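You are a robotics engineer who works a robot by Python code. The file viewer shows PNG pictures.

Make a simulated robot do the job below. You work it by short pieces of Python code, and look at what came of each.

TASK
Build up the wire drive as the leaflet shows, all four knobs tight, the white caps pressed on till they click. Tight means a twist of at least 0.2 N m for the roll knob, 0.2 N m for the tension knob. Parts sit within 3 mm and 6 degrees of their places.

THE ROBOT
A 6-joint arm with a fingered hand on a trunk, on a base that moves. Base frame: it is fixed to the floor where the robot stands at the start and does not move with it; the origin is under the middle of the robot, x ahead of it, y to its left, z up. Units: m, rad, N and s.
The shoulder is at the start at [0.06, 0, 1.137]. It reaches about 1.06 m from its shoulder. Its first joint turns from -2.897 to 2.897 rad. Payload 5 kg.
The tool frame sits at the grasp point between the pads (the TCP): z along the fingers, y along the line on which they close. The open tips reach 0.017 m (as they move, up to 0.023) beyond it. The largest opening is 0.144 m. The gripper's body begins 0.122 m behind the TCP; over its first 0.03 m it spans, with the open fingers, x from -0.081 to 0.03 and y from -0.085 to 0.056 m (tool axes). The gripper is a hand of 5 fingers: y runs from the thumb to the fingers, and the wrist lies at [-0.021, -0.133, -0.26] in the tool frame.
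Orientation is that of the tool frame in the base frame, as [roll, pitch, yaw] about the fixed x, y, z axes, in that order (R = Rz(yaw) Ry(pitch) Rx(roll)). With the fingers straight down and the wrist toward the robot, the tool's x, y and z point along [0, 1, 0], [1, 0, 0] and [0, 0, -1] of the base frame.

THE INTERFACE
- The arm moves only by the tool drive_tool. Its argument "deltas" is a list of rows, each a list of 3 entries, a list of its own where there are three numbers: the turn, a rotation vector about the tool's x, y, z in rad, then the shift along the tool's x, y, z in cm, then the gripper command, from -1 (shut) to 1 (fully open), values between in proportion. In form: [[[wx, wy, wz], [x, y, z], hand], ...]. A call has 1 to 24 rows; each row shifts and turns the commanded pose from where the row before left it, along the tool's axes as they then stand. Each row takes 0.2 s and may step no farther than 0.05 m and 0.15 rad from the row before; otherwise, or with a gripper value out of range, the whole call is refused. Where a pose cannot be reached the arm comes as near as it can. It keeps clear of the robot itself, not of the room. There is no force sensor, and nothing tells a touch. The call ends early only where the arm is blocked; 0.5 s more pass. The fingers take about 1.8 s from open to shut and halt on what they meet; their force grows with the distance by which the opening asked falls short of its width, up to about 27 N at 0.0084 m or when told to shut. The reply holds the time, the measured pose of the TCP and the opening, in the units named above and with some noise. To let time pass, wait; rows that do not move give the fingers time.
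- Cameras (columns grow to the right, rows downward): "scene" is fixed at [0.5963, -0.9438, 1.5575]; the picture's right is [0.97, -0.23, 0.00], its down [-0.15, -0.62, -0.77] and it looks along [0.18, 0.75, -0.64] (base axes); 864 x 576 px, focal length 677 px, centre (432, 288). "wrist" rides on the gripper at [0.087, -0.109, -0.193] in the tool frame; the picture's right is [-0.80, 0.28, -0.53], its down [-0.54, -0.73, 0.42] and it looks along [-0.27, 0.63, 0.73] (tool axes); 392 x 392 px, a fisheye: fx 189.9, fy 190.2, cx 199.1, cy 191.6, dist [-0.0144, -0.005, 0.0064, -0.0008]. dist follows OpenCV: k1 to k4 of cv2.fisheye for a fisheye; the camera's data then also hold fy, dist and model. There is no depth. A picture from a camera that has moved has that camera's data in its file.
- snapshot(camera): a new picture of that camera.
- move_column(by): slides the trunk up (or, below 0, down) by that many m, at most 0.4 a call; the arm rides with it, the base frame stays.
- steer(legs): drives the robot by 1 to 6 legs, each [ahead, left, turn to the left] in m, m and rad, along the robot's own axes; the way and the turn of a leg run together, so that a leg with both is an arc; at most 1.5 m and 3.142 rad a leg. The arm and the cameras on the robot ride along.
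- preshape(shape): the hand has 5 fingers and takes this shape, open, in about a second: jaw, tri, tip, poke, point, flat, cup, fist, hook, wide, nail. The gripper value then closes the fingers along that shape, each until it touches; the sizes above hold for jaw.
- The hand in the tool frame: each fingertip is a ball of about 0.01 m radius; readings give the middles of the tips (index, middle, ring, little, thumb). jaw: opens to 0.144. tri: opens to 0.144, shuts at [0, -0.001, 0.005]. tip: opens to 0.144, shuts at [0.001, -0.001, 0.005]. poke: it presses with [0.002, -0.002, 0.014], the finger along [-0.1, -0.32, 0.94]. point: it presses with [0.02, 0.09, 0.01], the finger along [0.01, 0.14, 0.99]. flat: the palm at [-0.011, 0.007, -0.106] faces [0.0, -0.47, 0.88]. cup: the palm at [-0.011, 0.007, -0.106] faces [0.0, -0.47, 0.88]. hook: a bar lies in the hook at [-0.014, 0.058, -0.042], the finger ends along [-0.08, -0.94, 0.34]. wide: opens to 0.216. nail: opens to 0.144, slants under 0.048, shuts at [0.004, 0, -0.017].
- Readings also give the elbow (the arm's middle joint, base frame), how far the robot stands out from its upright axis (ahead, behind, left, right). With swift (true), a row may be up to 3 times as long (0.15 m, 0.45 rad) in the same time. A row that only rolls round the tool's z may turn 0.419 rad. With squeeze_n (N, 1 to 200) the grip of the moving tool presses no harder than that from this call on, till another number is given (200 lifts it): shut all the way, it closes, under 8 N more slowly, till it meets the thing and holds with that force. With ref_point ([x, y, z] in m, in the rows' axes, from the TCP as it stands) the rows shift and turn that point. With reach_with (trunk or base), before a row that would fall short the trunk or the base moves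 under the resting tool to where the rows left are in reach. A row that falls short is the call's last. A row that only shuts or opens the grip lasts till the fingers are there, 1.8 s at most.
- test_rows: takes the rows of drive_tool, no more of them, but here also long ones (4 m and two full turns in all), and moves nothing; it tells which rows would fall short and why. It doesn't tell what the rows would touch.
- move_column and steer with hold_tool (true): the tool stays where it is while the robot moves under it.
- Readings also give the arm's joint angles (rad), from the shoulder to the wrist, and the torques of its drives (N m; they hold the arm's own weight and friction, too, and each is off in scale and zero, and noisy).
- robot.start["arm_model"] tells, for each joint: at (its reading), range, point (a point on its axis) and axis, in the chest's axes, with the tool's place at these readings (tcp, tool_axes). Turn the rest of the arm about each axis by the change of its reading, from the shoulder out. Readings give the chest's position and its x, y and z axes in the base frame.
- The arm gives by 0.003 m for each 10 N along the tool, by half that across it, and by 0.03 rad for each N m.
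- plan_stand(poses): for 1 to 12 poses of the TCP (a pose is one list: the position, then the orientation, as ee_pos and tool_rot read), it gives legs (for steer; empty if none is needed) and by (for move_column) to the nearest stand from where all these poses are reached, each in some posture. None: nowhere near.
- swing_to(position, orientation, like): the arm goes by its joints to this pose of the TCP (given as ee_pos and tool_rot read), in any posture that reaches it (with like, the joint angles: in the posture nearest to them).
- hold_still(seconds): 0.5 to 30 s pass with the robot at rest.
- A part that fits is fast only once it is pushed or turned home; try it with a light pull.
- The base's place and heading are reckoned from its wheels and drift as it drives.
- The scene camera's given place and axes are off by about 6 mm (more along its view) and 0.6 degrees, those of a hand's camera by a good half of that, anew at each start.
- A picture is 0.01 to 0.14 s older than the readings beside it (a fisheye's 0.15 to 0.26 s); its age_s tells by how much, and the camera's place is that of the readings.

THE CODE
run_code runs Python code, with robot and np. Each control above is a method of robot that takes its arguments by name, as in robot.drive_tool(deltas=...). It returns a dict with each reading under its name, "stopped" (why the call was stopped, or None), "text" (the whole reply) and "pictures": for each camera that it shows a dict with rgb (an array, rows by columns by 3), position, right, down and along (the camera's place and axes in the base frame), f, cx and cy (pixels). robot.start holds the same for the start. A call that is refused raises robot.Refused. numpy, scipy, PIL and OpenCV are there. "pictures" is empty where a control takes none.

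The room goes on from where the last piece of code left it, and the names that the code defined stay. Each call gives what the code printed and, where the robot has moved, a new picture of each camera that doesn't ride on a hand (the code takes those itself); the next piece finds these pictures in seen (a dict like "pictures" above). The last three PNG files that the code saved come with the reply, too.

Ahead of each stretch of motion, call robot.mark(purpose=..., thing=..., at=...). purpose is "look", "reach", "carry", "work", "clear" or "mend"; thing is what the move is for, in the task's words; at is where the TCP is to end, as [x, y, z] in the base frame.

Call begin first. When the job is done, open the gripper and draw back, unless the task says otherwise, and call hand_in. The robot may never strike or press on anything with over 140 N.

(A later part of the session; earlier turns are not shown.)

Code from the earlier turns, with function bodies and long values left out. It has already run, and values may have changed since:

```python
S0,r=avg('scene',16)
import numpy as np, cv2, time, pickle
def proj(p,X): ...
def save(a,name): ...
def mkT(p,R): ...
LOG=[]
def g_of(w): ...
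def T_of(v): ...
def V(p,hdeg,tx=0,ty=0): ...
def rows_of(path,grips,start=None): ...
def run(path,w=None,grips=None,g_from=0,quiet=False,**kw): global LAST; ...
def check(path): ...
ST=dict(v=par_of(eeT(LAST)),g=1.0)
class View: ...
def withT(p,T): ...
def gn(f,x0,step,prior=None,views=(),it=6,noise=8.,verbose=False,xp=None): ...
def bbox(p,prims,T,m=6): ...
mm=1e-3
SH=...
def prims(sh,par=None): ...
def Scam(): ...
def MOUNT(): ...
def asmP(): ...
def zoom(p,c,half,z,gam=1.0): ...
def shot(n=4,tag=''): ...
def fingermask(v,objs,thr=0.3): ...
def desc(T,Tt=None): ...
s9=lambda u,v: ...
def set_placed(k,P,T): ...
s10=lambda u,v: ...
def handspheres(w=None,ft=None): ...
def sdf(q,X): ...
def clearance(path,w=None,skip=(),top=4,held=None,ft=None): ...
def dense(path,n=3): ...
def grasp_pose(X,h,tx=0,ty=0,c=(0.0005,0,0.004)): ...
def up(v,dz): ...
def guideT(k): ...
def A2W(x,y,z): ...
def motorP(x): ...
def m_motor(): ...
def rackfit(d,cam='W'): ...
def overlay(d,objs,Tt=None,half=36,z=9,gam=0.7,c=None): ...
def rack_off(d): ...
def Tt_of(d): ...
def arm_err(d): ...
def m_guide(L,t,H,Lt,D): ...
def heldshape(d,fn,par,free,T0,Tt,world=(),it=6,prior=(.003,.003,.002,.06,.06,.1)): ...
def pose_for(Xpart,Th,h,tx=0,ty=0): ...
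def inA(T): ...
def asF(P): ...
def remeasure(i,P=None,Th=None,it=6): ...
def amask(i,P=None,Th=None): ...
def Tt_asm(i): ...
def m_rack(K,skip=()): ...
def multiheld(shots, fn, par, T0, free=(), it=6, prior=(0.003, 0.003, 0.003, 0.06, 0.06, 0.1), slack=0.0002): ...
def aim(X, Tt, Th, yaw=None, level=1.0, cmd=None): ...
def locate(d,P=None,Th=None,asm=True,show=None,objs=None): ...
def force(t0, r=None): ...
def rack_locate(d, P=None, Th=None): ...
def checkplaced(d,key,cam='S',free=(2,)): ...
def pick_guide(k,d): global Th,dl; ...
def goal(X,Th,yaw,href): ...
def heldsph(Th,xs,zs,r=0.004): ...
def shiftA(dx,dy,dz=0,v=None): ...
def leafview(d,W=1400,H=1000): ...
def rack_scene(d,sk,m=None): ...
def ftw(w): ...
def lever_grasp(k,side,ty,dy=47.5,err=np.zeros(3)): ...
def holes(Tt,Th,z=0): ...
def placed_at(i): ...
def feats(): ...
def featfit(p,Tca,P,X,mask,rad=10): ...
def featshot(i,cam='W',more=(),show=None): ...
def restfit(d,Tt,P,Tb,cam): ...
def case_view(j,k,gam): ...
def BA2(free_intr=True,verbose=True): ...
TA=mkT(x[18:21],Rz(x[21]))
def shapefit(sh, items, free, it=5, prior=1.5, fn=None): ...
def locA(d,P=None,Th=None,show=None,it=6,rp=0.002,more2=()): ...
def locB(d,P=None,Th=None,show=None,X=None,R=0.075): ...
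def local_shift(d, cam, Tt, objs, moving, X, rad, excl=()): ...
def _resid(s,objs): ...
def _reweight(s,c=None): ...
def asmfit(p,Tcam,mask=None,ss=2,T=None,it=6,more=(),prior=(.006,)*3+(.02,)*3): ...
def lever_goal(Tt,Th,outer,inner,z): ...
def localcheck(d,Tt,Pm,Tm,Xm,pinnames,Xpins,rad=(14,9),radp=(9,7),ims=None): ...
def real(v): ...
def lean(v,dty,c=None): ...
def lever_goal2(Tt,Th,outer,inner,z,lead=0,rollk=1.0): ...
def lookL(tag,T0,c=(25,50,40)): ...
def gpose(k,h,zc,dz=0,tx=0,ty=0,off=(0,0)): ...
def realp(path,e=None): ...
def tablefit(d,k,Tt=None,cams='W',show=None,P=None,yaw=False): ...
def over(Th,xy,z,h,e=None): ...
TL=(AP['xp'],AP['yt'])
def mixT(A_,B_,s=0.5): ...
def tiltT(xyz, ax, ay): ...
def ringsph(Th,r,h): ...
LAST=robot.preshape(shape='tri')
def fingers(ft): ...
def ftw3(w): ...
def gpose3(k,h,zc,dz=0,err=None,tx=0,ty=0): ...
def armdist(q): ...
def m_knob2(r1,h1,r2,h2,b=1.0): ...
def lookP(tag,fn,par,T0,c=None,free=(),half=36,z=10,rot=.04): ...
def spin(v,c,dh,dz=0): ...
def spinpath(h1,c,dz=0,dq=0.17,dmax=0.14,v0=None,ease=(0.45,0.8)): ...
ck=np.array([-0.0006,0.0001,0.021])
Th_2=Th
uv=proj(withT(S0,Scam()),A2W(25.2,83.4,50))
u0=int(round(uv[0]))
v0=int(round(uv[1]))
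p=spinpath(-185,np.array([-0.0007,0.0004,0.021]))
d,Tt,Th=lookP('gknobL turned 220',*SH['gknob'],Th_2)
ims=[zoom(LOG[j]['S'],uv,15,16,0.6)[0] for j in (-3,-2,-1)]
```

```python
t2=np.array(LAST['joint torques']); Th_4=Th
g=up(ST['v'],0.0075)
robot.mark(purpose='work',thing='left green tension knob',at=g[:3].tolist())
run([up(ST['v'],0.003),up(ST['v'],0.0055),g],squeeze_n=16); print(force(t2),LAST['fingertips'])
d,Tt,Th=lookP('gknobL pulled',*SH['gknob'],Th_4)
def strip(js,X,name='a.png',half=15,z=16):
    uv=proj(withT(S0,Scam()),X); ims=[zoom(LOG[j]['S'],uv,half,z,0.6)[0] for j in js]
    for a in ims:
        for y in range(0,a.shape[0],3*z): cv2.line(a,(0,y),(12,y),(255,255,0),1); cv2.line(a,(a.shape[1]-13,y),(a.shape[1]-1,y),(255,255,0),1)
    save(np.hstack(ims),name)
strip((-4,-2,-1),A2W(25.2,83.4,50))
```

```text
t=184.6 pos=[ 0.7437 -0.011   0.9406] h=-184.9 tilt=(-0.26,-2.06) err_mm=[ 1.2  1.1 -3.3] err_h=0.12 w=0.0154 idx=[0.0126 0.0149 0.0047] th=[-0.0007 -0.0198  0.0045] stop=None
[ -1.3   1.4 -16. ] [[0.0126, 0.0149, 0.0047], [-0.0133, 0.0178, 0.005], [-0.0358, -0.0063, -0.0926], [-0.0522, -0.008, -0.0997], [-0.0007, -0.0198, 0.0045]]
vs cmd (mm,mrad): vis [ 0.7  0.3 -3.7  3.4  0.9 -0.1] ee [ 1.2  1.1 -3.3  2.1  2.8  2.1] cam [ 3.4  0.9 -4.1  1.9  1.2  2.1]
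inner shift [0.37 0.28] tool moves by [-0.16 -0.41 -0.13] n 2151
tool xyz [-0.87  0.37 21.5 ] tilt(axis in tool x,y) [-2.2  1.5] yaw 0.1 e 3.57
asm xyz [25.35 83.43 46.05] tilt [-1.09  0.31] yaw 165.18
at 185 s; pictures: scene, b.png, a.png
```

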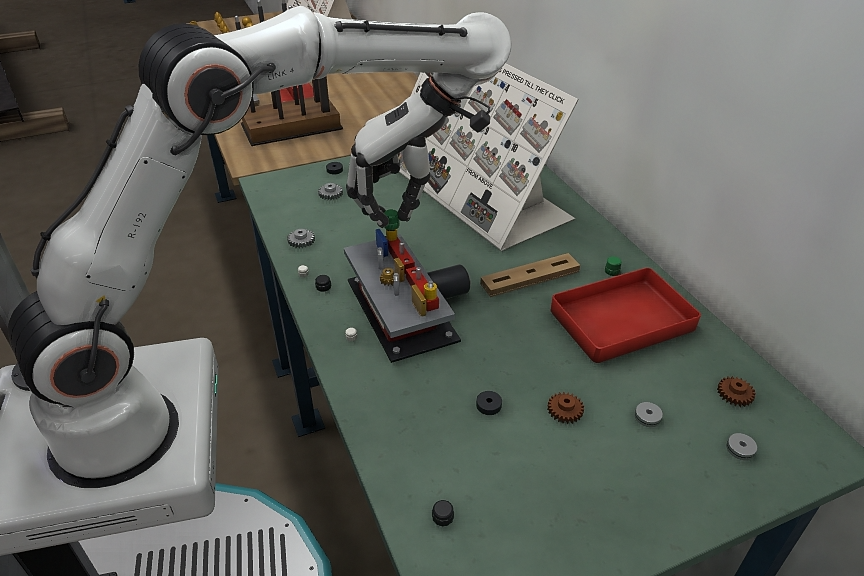

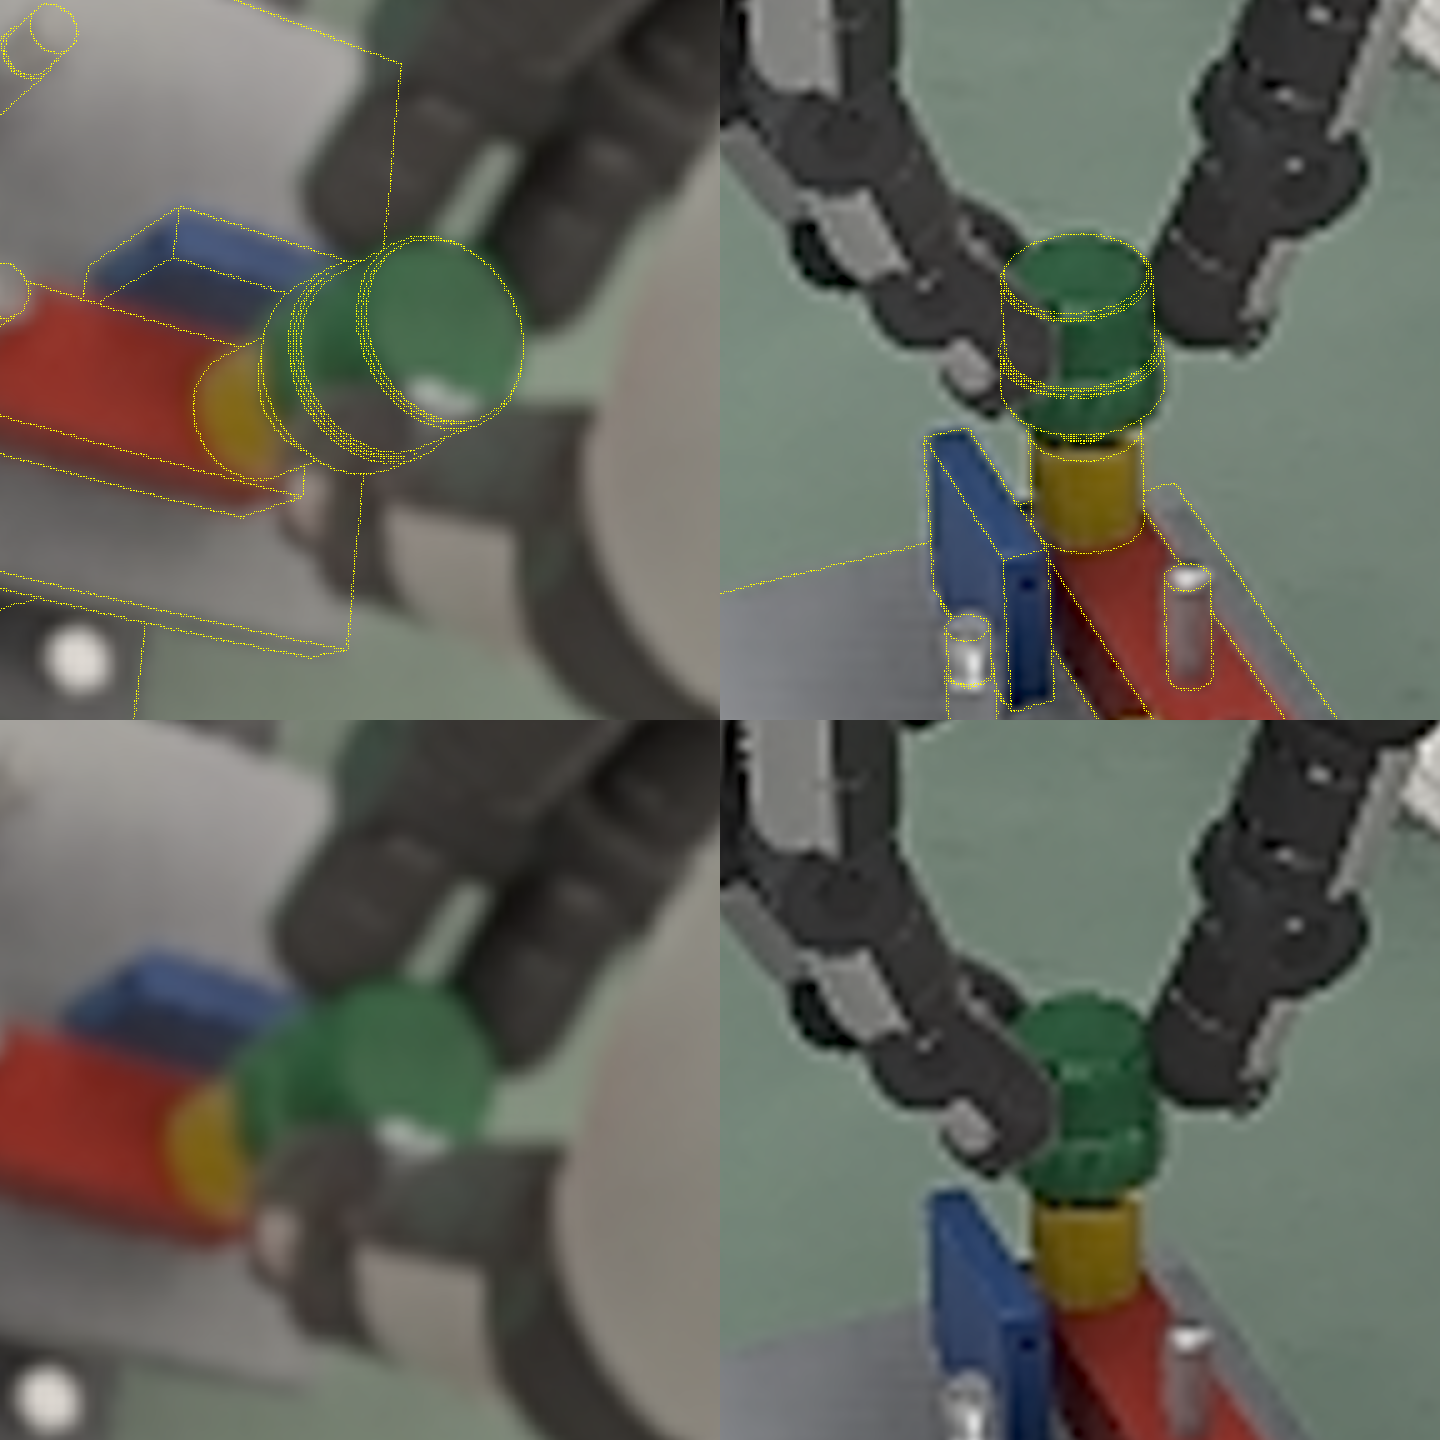

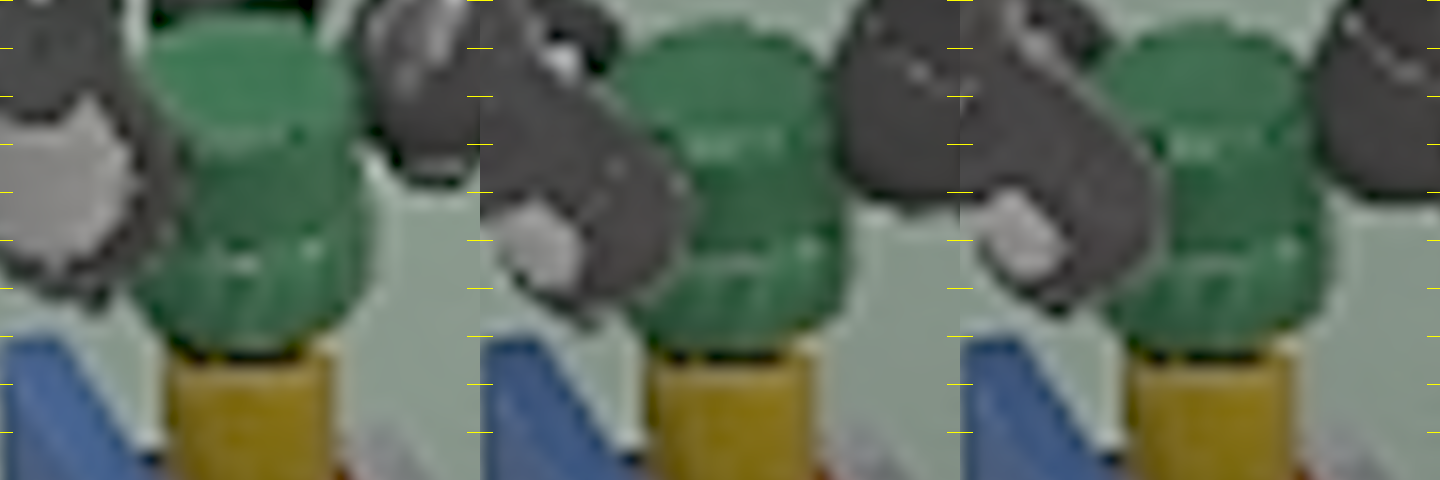

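```python
def rollpath(h1,dq=0.2,dmax=0.2,v0=None,ease=(0.45,0.8)): return spinpath(h1,np.zeros(3),0,dq,dmax,v0,ease)
vb=V(A2W(25.25,83.43,67.0)-np.array([0.0010,0.0001,0]),-185)
print((vb-ST['v'])[:3]*1000)
p=rollpath(128,0.42,0.36,vb); print(len(p)); 
rows=rows_of(p,[0]*len(p),vb); print(np.round(np.array([r[0]+r[1] for r in rows])[:3],5))
print(check([vb]+p)[:200]); print(clearance(realp(p),ft=ftw3(0.045),top=3))
```

```text
[-0.9558  1.5414 -4.2883]
20
[[ 0.      0.     -0.1452 -0.      0.      0.    ]
 [ 0.      0.     -0.2688  0.      0.      0.    ]
 [ 0.      0.     -0.3422  0.      0.      0.    ]]
every row is in reach
fingertips at the last pose, as now bent (base frame): [[0.723, -0.006, 0.935], [0.741, 0.012, 0.935], [0.774, 0.007, 1.033], [0.788, 0.015, 1.04], [0.754, -0.026, 0.936]]
[('_levLlpin', 14.9, 'F_tn', 17), ('blueg', 21.1, 'F_tn', 14), ('_ttL', 21.6, 'F_t0', 4)]
at 185 s; pictures: scene
```

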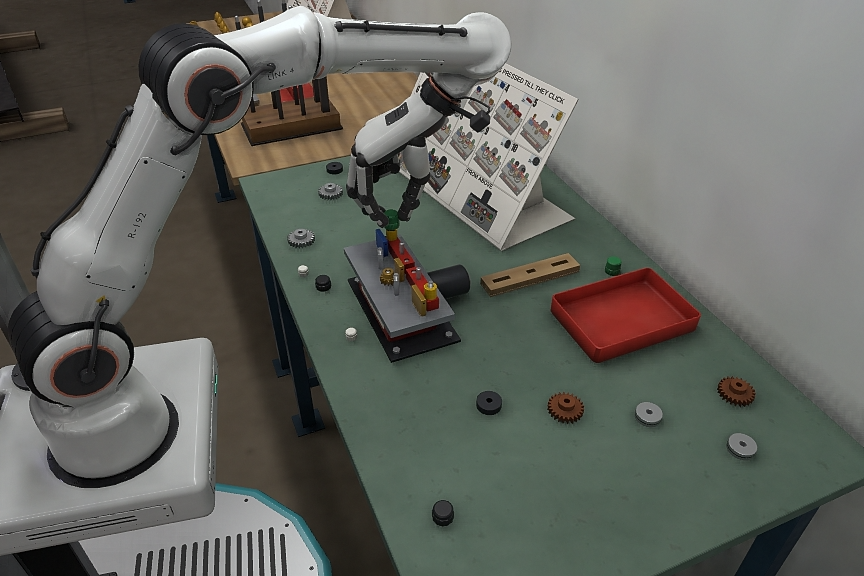

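```python
robot.mark(purpose='reach',thing='left green tension knob',at=vb[:3].tolist())
a=up(ST['v'],-0.0037); go=g_of(0.044)
run([a,(a+vb)/2,vb,vb]+p,grips=[-1]+[go]*(3+len(p)),squeeze_n=20); print(LAST['fingertips'],LAST['joint angles'])
d=shot(4,'gknobL regrip open'); Tt=locB(d,more=None) if False else locB(d,prims('gknob'),tiltT((0,0,21),0,0))
Tk=TA@mkT([0.02525,0.08343,0.046],np.eye(3)); print(desc(np.linalg.inv(Tt)@Tk))
o=overlay(d,[(prims('gknob'),Tk),(asmP(),TA)],Tt,half=40,z=9); save(np.hstack(o),'b.png'); strip((-2,-1),A2W(25.2,83.4,50))
```

```text
t=190.7 pos=[ 0.7417 -0.01    0.9397] h=127.7 tilt=(-0.15,0.06) err_mm=[0.1 0.5 0. ] err_h=-0.27 w=0.0457 idx=[0.0134 0.0321 0.006 ] th=[-0.0001 -0.0333  0.0041] stop=None
[[0.0134, 0.0321, 0.006], [-0.013, 0.032, 0.0052], [-0.0357, -0.01, -0.0795], [-0.0516, -0.0119, -0.0867], [-0.0001, -0.0333, 0.0041]] [-0.297, 0.361, 0.0, 1.539, 0.019, 1.84, -2.639]
vs cmd (mm,mrad): vis [ 0.6  1.2 -1.7 -3.3 -2.5  2.2] ee [ 0.1  0.5  0.  -4.6 -2.6  1. ] cam [ 0.   0.5 -0.6 -3.6 -5.2  0.8]
inner shift [ 0.25 -0.18] tool moves by [ 0.05 -0.25 -0.17] n 2084
tool xyz [ 0.17 -0.93 19.16] tilt(axis in tool x,y) [0.1 0.1] yaw -117.8
at 191 s; pictures: scene, b.png, a.png
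```

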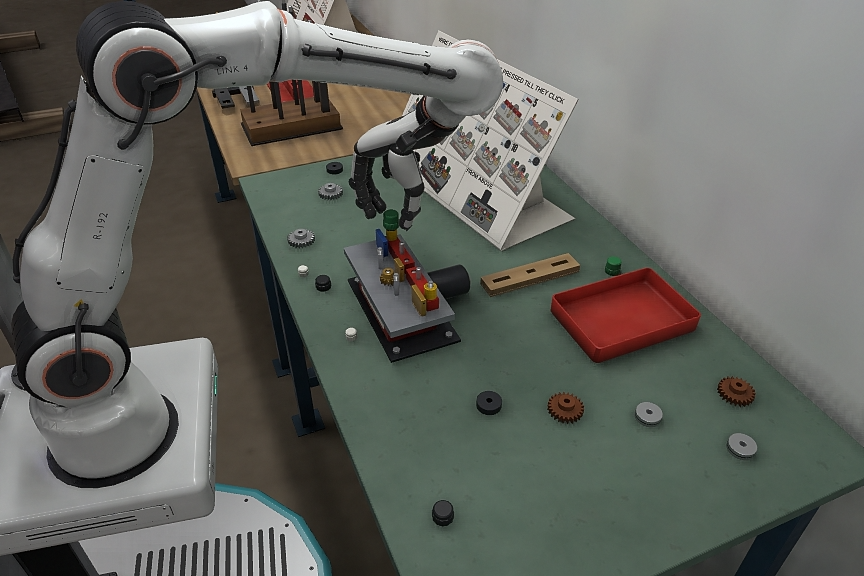

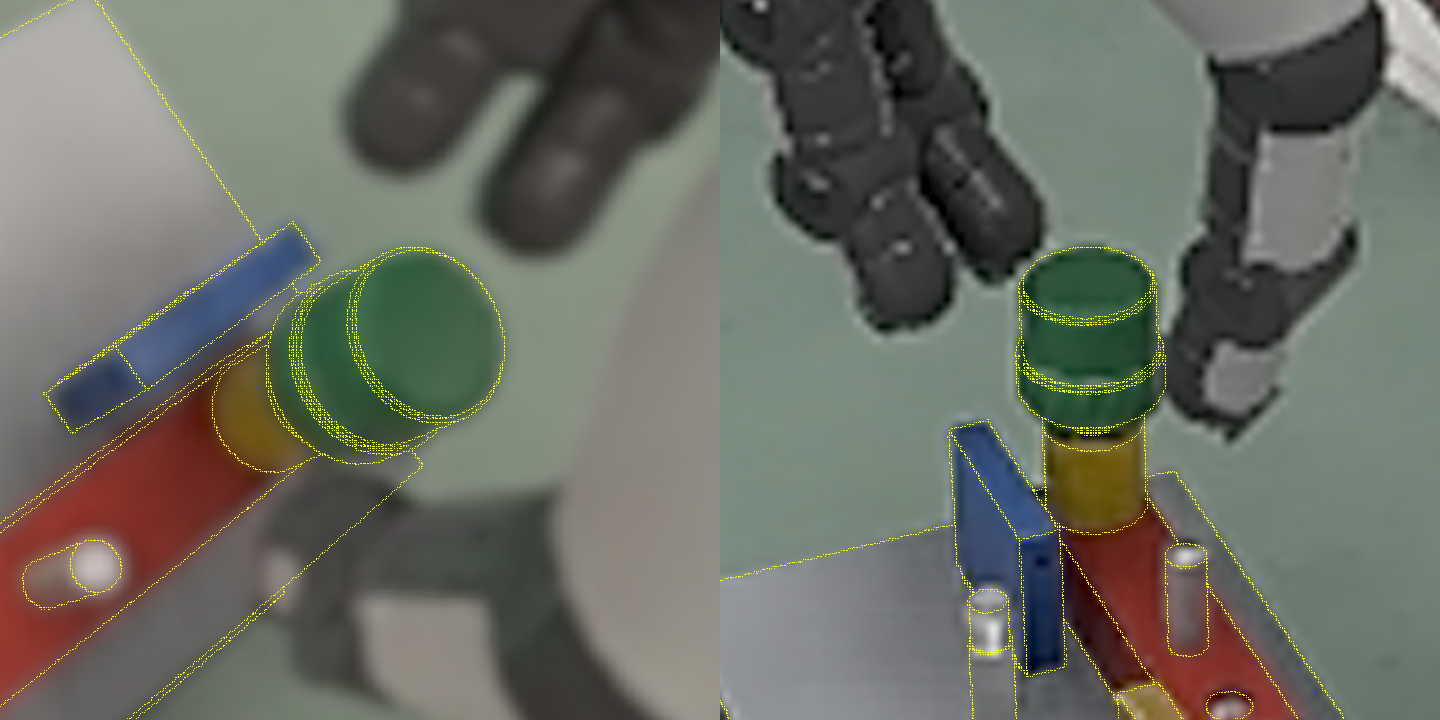

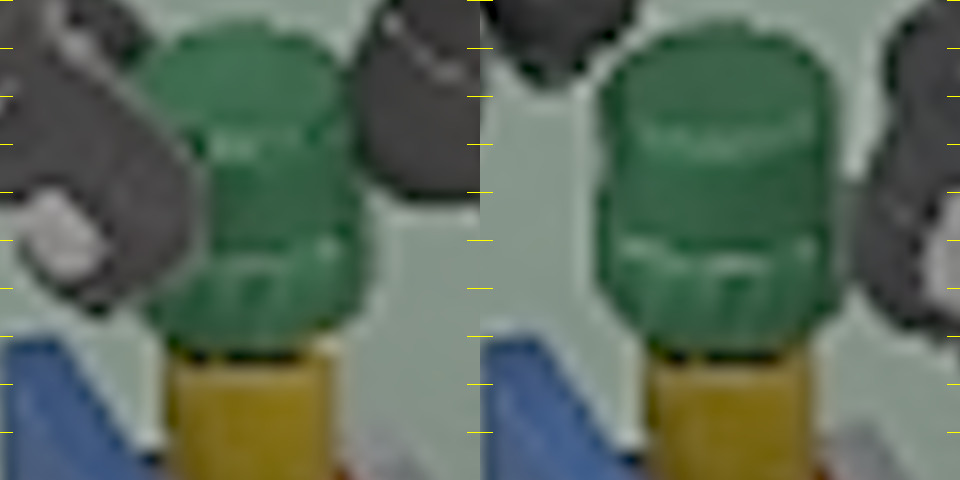

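```python
robot.mark(purpose='work',thing='left green tension knob',at=ST['v'][:3].tolist())
run([ST['v'].copy()],w=0,squeeze_n=20); ft0=np.array(LAST['fingertips']); print(ft0[[0,1,4]]*1000)
dref=shot(4,'gknobL regripped')
p=rollpath(25,0.2,0.2); print(len(p)); run(p,squeeze_n=20); print((np.array(LAST['fingertips'])-ft0)[[0,1,4]]*1000)
d=shot(4,'gknobL turned 323')
def wdiff(da,db,name='b.png'):
    a=zoom(da['W'],(203,212),40,9,0.7)[0]; b=zoom(db['W'],(203,212),40,9,0.7)[0]
    for im in(a,b):
        for k in range(0,720,90): cv2.line(im,(k,0),(k,719),(255,255,0),1); cv2.line(im,(0,k),(719,k),(255,255,0),1)
    save(np.hstack([a,b]),name)
print(proj(withT(d['W'],MOUNT()),np.array([0,0,0.008])))
wdiff(dref,d); strip((-3,-2,-1),A2W(25.2,83.4,50))
```

```text
t=192.4 pos=[ 0.7417 -0.0109  0.9385] h=127.7 tilt=(-0.15,0.17) err_mm=[ 0.1 -0.4 -1.2] err_h=-0.27 w=0.0181 idx=[0.0121 0.0141 0.0059] th=[-0.0001 -0.0212  0.0036] stop=None
[[ 12.1  14.1   5.9]
 [-11.5  17.4   5. ]
 [ -0.1 -21.2   3.6]]
15
t=196.1 pos=[ 0.7411 -0.0081  0.9384] h=24.7 tilt=(-0.15,0.52) err_mm=[-0.5  2.4 -1.3] err_h=-0.29 w=0.0156 idx=[0.0128 0.0139 0.0063] th=[ 0.0008 -0.0202  0.004 ] stop=None
[[ 0.7 -0.2  0.4]
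 [ 0.   0.   0. ]
 [ 0.9  1.   0.4]]
[192.7802 232.4504]
at 196 s; pictures: scene, b.png, a.png
```

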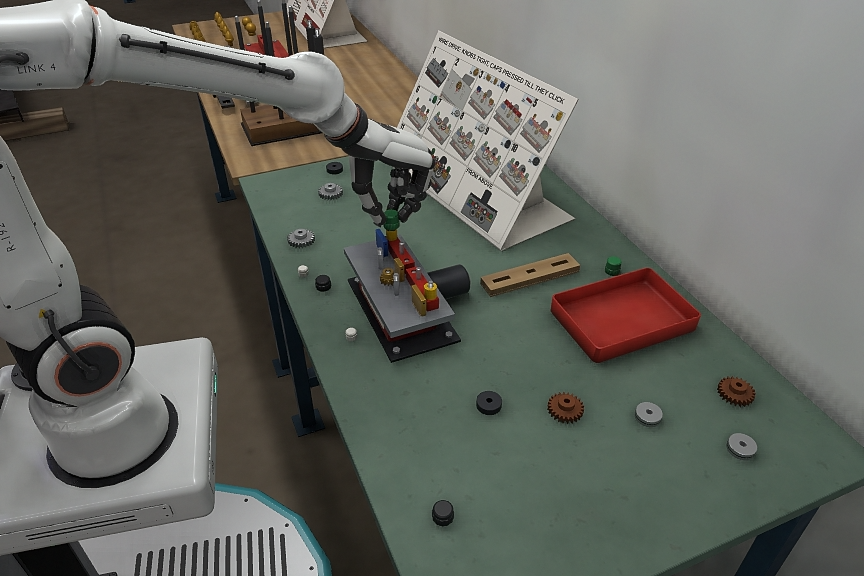

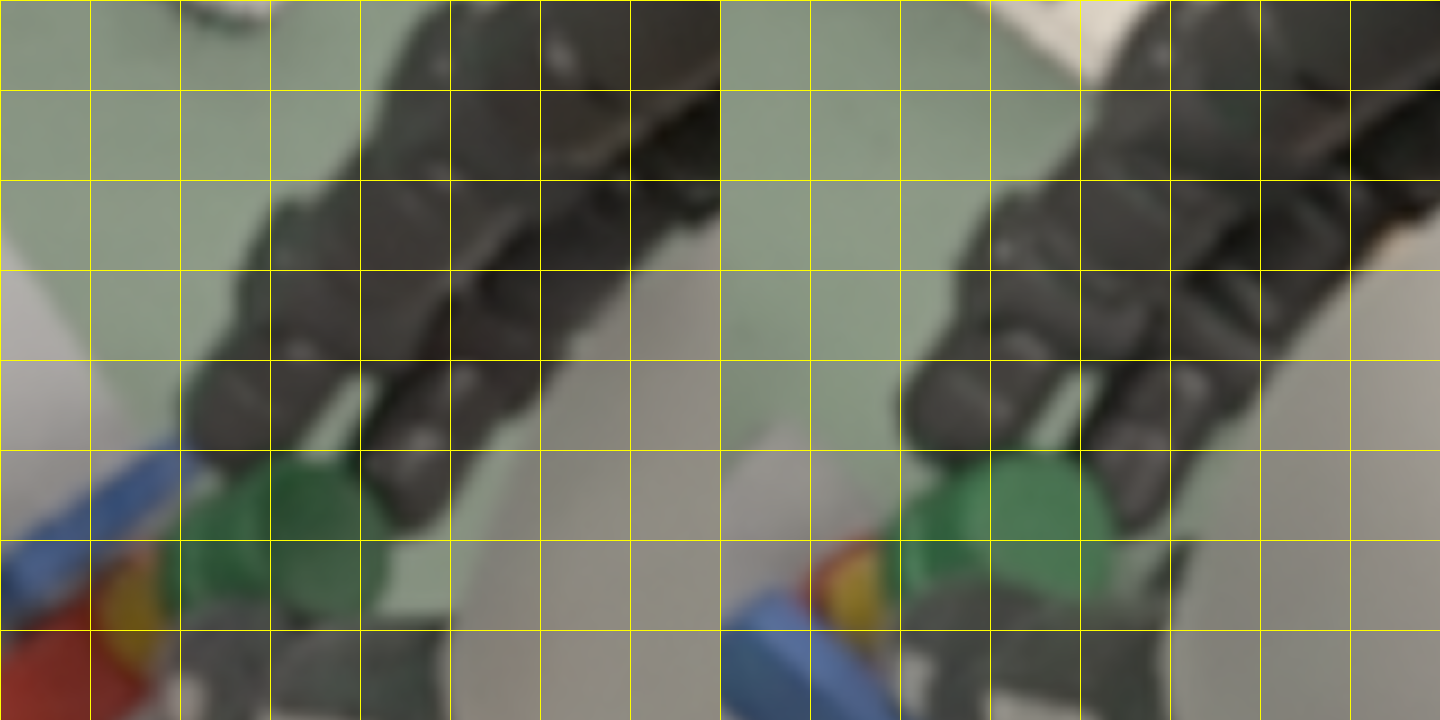

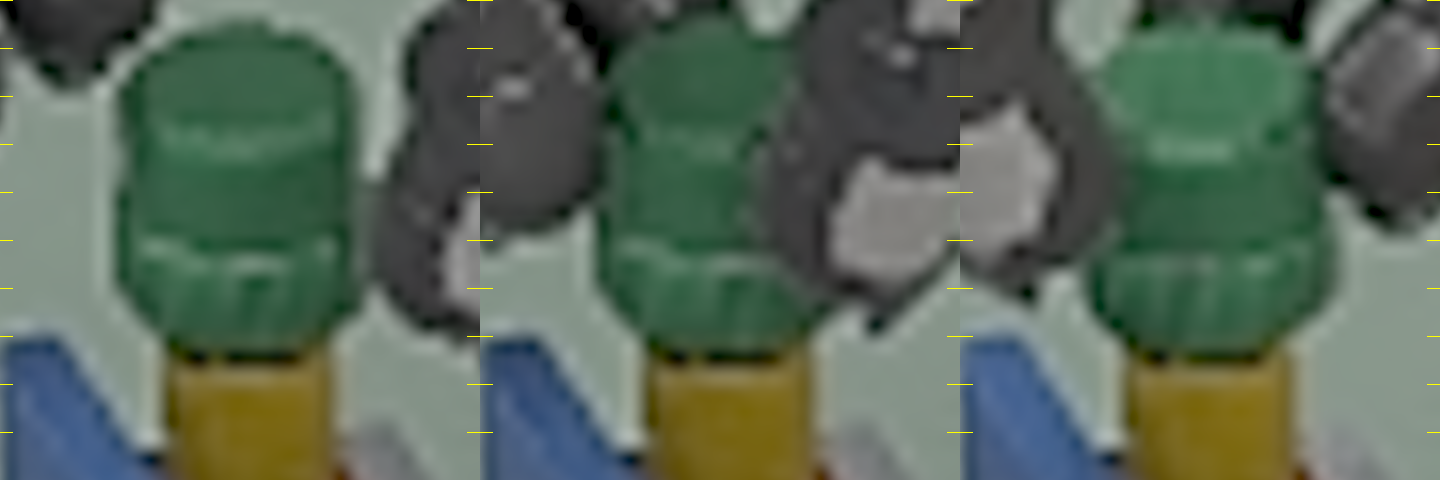

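```python
def knobz(d,xy,z0,P,Tt=None,show=None):
    Tt=mkT(T_of(d['cmd'])[:3,3]+[0.001,0.0002,0],T_of(d['cmd'])[:3,:3]) if Tt is None else Tt
    C=np.linalg.inv(Scam()); T=lambda z:TA@mkT([xy[0]*mm,xy[1]*mm,z],np.eye(3))
    oth=[(fingers(d['rd']['fingertips']),C@Tt),(asmP(),C@TA)]
    v=View(d['S'],bbox(withT(d['S'],Scam()),P,T(z0*mm),8),ss=8); v.wt*=fingermask(v,[(P,C@T(z0*mm))]+oth,0.1); v.near([(P,C@T(z0*mm))],3)
    x,Cv,e=gn(lambda x:v.resid([(P,C@T(x[0]))]+oth),[z0*mm],[4e-4],[.004],[v],it=7)
    if show is not None: show.append(v.show(5))
    return round(float(x[0])*1000,2)
p=rollpath(-80,0.2,0.2); run(p,squeeze_n=20); print((np.array(LAST['fingertips'])-ft0)[[0,1,4]]*1000)
d=shot(4,'gknobL turned 428')
print([(x['tag'],knobz(x,TL,45.5,prims('gknob'))) for x in LOG[-9:]])
def wdiff(da,db,name='b.png'):
    ims=[zoom(x['W'],(193,232),40,9,0.7)[0] for x in(da,db)]
    for im in ims:
        for k in range(0,720,90): cv2.line(im,(k,0),(k,719),(255,255,0),1); cv2.line(im,(0,k),(719,k),(255,255,0),1)
    save(np.hstack(ims),name)
wdiff(dref,d); strip((-4,-2,-1),A2W(25.2,83.4,50))
```

```text
t=199.1 pos=[ 0.7445 -0.0077  0.9394] h=-80.2 tilt=(0.21,0.80) err_mm=[ 2.9  2.8 -0.3] err_h=-0.20 w=0.0146 idx=[0.0128 0.0139 0.0063] th=[ 0.0029 -0.0196  0.0038] stop=None
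[[ 0.7 -0.2  0.4]
 [-1.4  0.   0.6]
 [ 3.   1.6  0.2]]
[('gknobL on stud', 45.88), ('gknobL on stud 2', 45.59), ('gknobL turned 100', 45.36), ('gknobL turned 220', 45.87), ('gknobL pulled', 45.87), ('gknobL regrip open', 45.95), ('gknobL regripped', 45.63), ('gknobL turned 323', 44.98), ('gknobL turned 428', 45.01)]
at 199 s; pictures: scene, b.png, a.png
```

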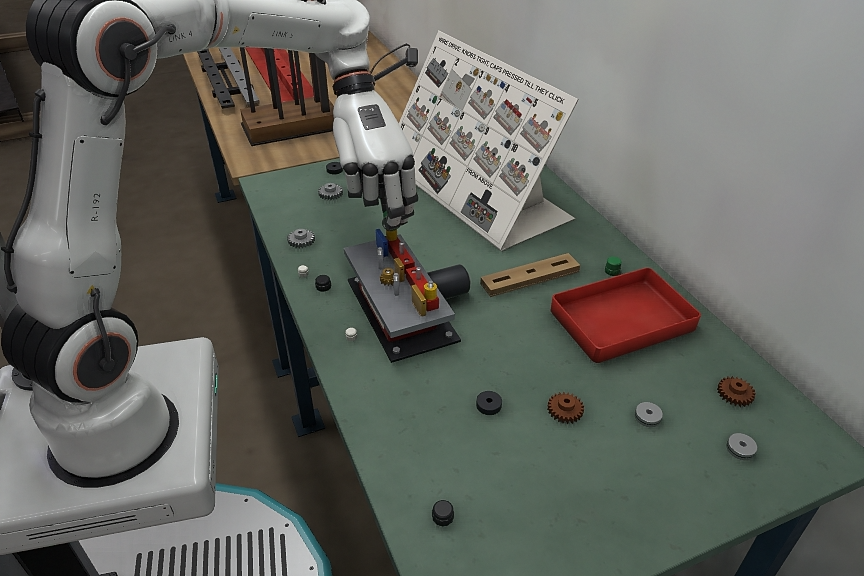

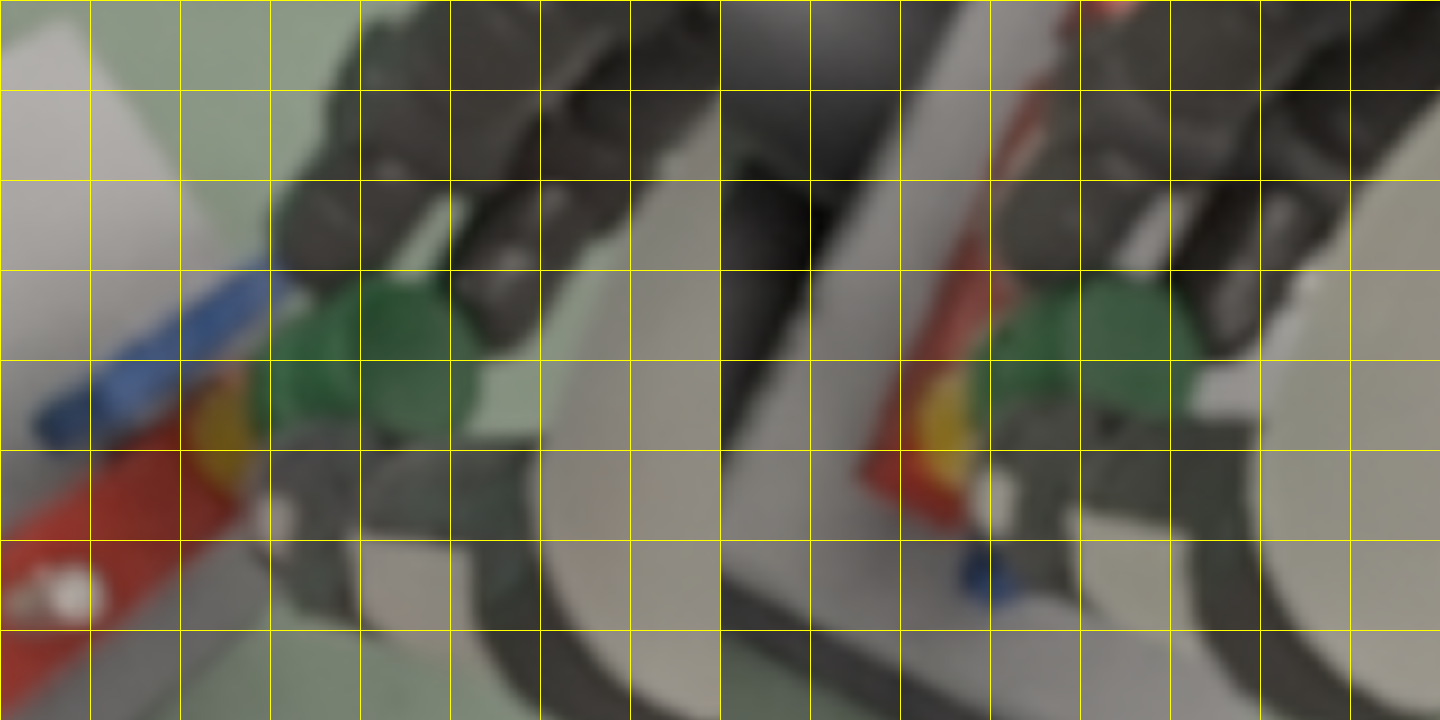

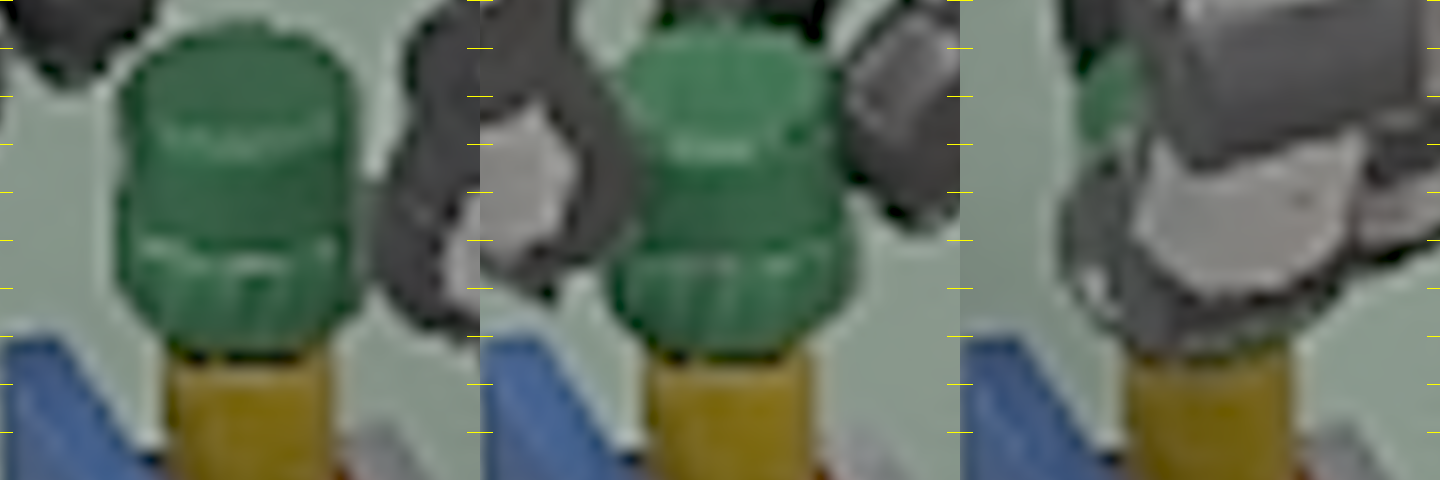

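```python
Tt=locB(d,prims('gknob'),tiltT((0,0,21),0,0)); print(desc(np.linalg.inv(Tt)@Tk))
p=rollpath(-185,0.2,0.2); run(p,squeeze_n=14); print((np.array(LAST['fingertips'])-ft0)[[0,1,4]]*1000)
d=shot(4,'gknobL turned 533'); print(knobz(d,TL,45,prims('gknob')))
Tt=locB(d,prims('gknob'),tiltT((0,0,21),0,0)); print(desc(np.linalg.inv(Tt)@Tk))
wdiff(dref,d); strip((-7,-3,-1),A2W(25.2,83.4,50))
```

```text
vs cmd (mm,mrad): vis [3.8 0.8 0.2 4.6 1.1 0.5] ee [ 2.9  2.8 -0.3 -3.5  3.6 14. ] cam [ 1.1  3.4 -0.2 -2.   3.3 13.6]
inner shift [ 0.15 -0.31] tool moves by [-0.08  0.3  -0.15] n 698
tool xyz [-2.83  0.56 21.01] tilt(axis in tool x,y) [ 0.  -0.1] yaw 89.8
t=201.9 pos=[ 0.7419 -0.0117  0.9396] h=-185.2 tilt=(0.26,0.40) err_mm=[ 0.3 -1.2 -0.1] err_h=-0.23 w=0.0146 idx=[0.0123 0.0132 0.0056] th=[-0.001  -0.0213  0.0036] stop=None
[[ 0.2 -0.9 -0.3]
 [-0.5 -0.6  0. ]
 [-0.9 -0.1  0. ]]
44.91
vs cmd (mm,mrad): vis [ 0.4 -1.2  0.1  6.1  1.5  2.4] ee [ 0.3 -1.2 -0.1 -3.9  4.6  7. ] cam [ 2.  -1.   0.1 -5.1  1.7  4. ]
inner shift [0.5  0.32] tool moves by [-0.16 -0.54 -0.17] n 2071
tool xyz [-1.93 -0.55 20.97] tilt(axis in tool x,y) [ 0.1 -0.1] yaw -165.3
at 202 s; pictures: scene, b.png, a.png
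```

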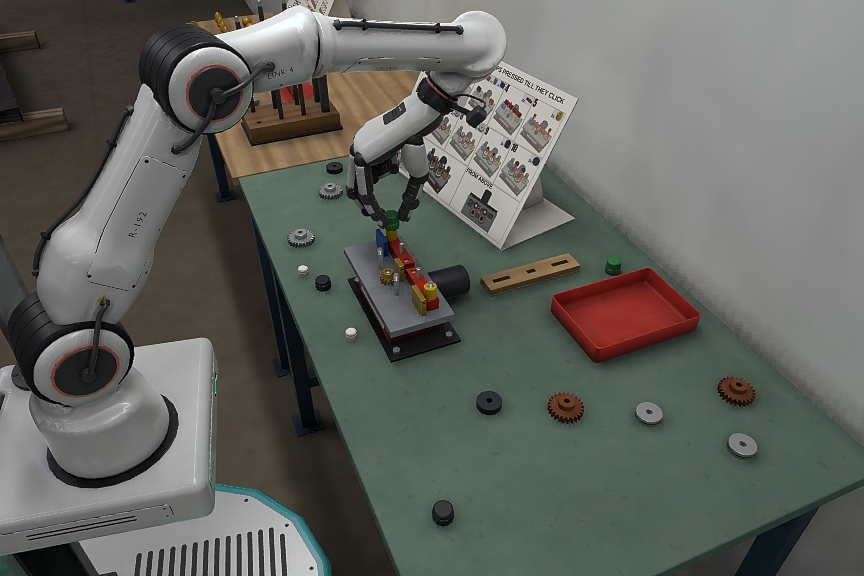

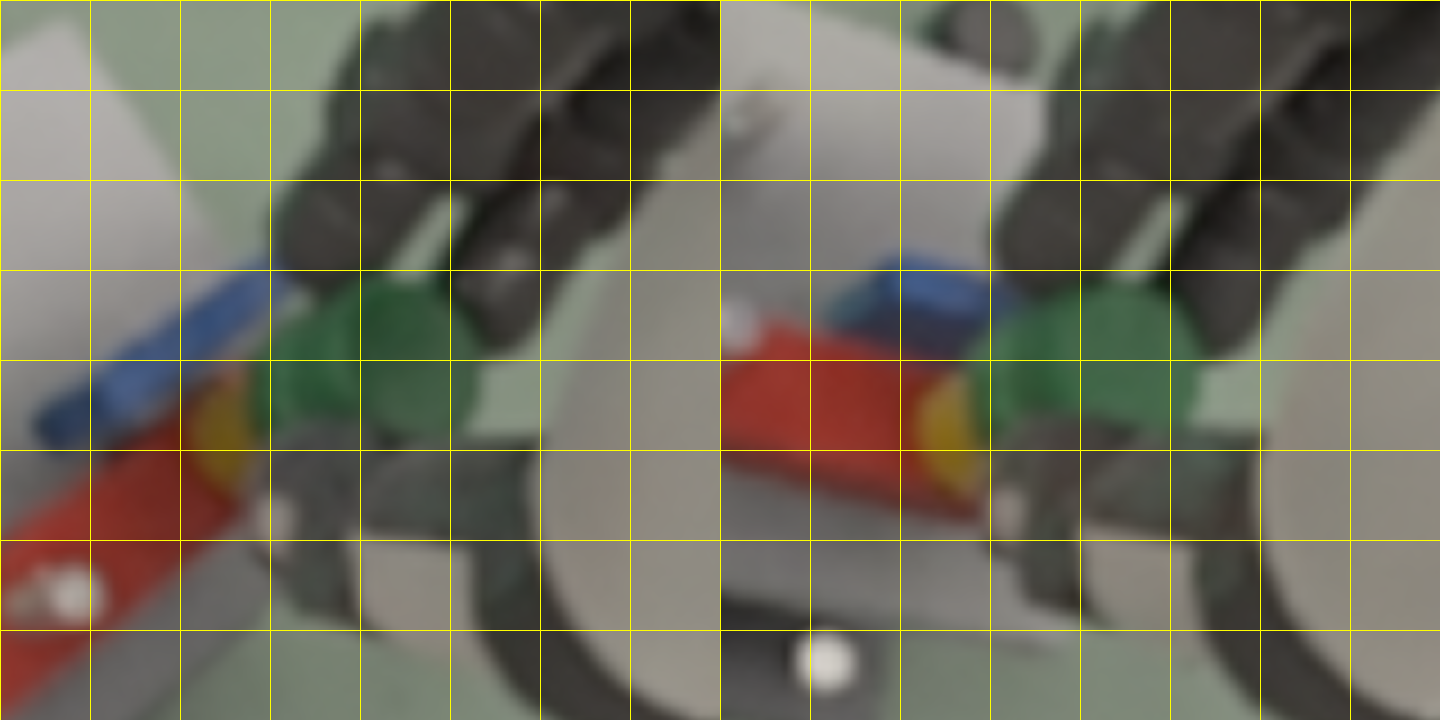

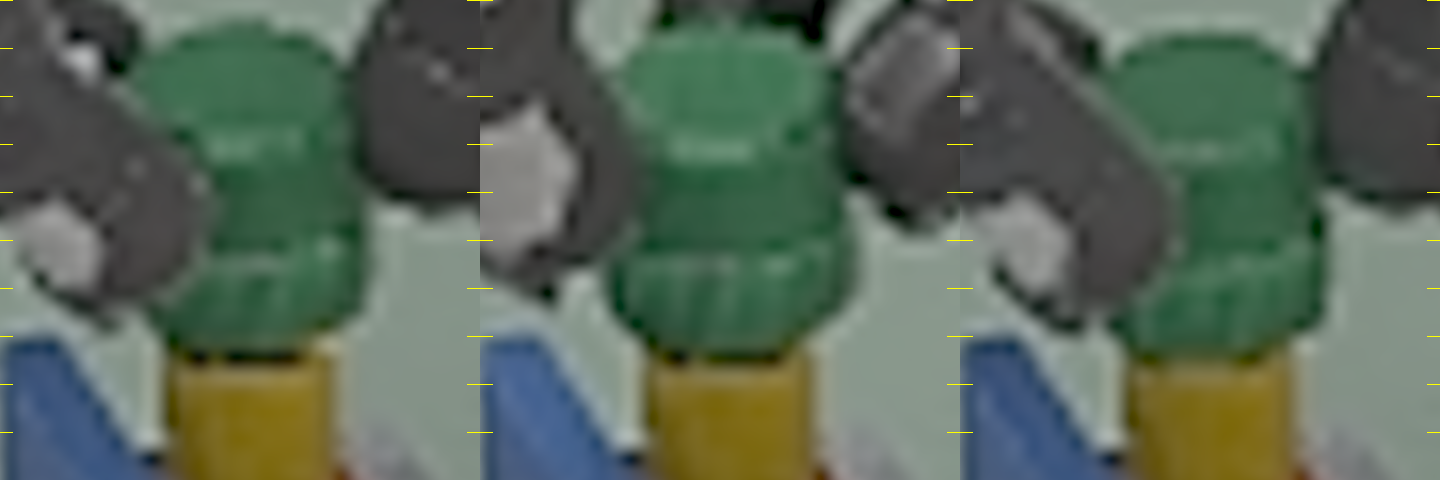

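```python
def fitrows(h1,n,v0,ratio=0.95,ease=(0.5,0.85)):
    lo,hi=0.1,0.41
    for _ in range(7):
        m_=(lo+hi)/2
        if len(rollpath(h1,m_/ratio,m_,v0,ease))<=n: hi=m_
        else: lo=m_
    return rollpath(h1,hi/ratio,hi,v0,ease)
def stroke(xy,zk,thing,hA=132,hB=-188,sq=10,zc=21.0,w=0.044,e=(0.0010,0.0001,0),P=None):
    h0=np.degrees(ST['v'][3]); vb=V(A2W(xy[0],xy[1],zk+zc)-np.array(e),h0); go=g_of(w)
    robot.mark(purpose='reach',thing=thing,at=vb[:3].tolist())
    p=rollpath(hA,0.45,0.38,vb); run([ST['v'].copy(),vb]+p,grips=[go]*(len(p)+1)+[g_of(w-0.012)],squeeze_n=sq,quiet=True)
    robot.mark(purpose='work',thing=thing,at=vb[:3].tolist())
    p=fitrows(hB,23,ST['v'].copy()); run([ST['v'].copy()]+p,w=0,squeeze_n=sq)
    print((np.array(LAST['fingertips']))[[0,1,4]].ravel()*1000)
TURN={'gknobL':533}
stroke(TL,44.4,'left green tension knob'); TURN['gknobL']+=320
d=shot(4,'gknobL turned %d'%TURN['gknobL']); print(knobz(d,TL,44,prims('gknob')))
wdiff(dref,d); strip((-8,-2,-1),A2W(25.2,83.4,50))
```

```text
t=213.9 pos=[ 0.7418 -0.01    0.9373] h=-188.5 tilt=(0.03,0.23) err_mm=[ 0.3  0.5 -0.8] err_h=-0.49 w=0.0150 idx=[0.0136 0.0128 0.006 ] th=[-0.0013 -0.0217  0.004 ] stop=None
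[ 13.6  12.8   6.  -12.   15.7   5.3  -1.3 -21.7   4. ]
43.75
at 214 s; pictures: scene, b.png, a.png
```

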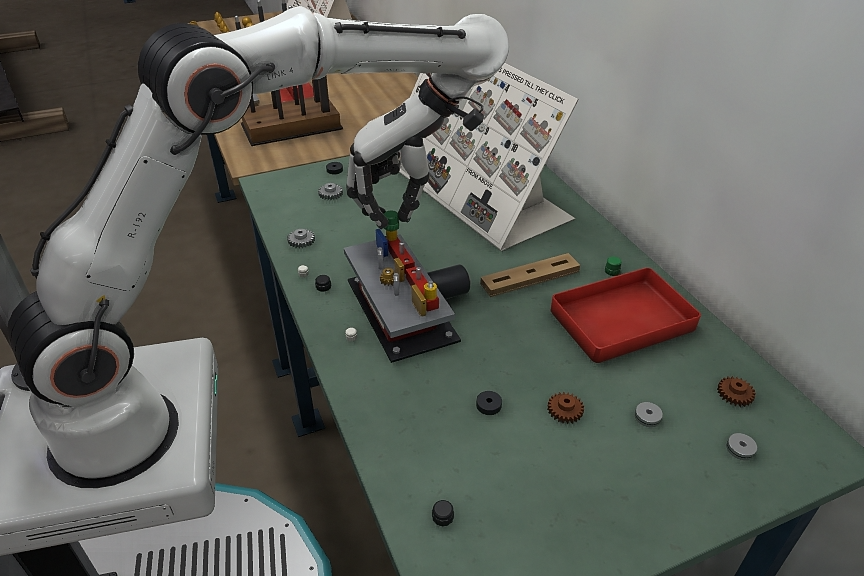

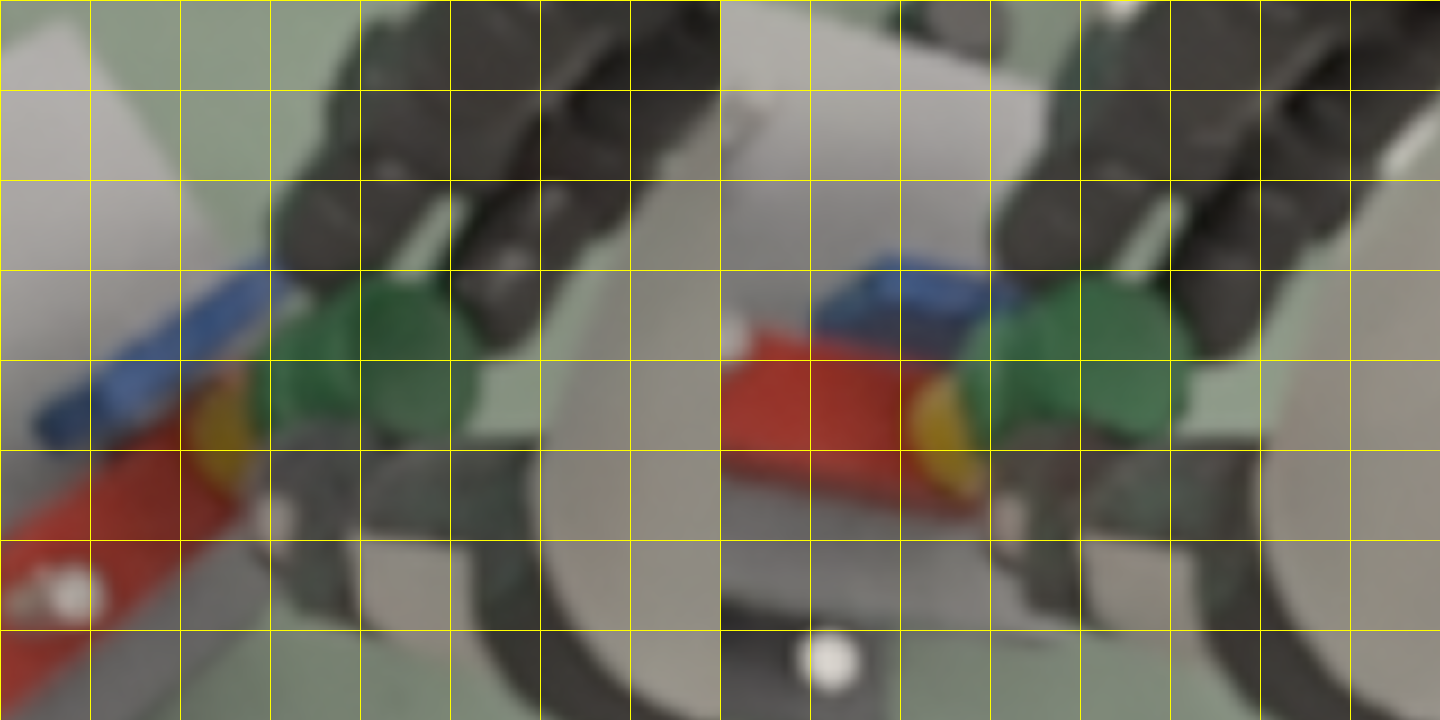

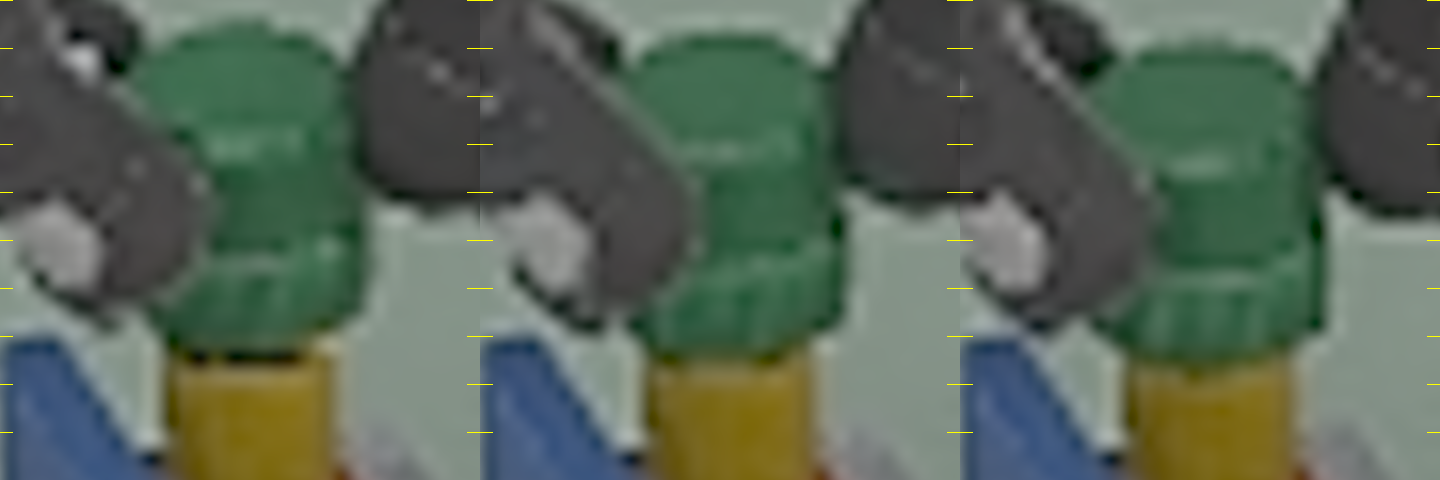

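```python
stroke(TL,43.4,'left green tension knob'); TURN['gknobL']+=320
d=shot(4,'gknobL turned %d'%TURN['gknobL']); print(knobz(d,TL,42.6,prims('gknob')))
wdiff(dref,d); strip((-3,-2,-1),A2W(25.2,83.4,50))
```

```text
t=225.9 pos=[ 0.7416 -0.0096  0.9366] h=-188.3 tilt=(-0.15,0.29) err_mm=[ 0.1  0.9 -0.5] err_h=-0.32 w=0.0166 idx=[0.0132 0.0138 0.0049] th=[-0.0009 -0.0218  0.0036] stop=None
[ 13.2  13.8   4.9 -11.7  17.    5.5  -0.9 -21.8   3.6]
42.86
at 226 s; pictures: scene, b.png, a.png
```

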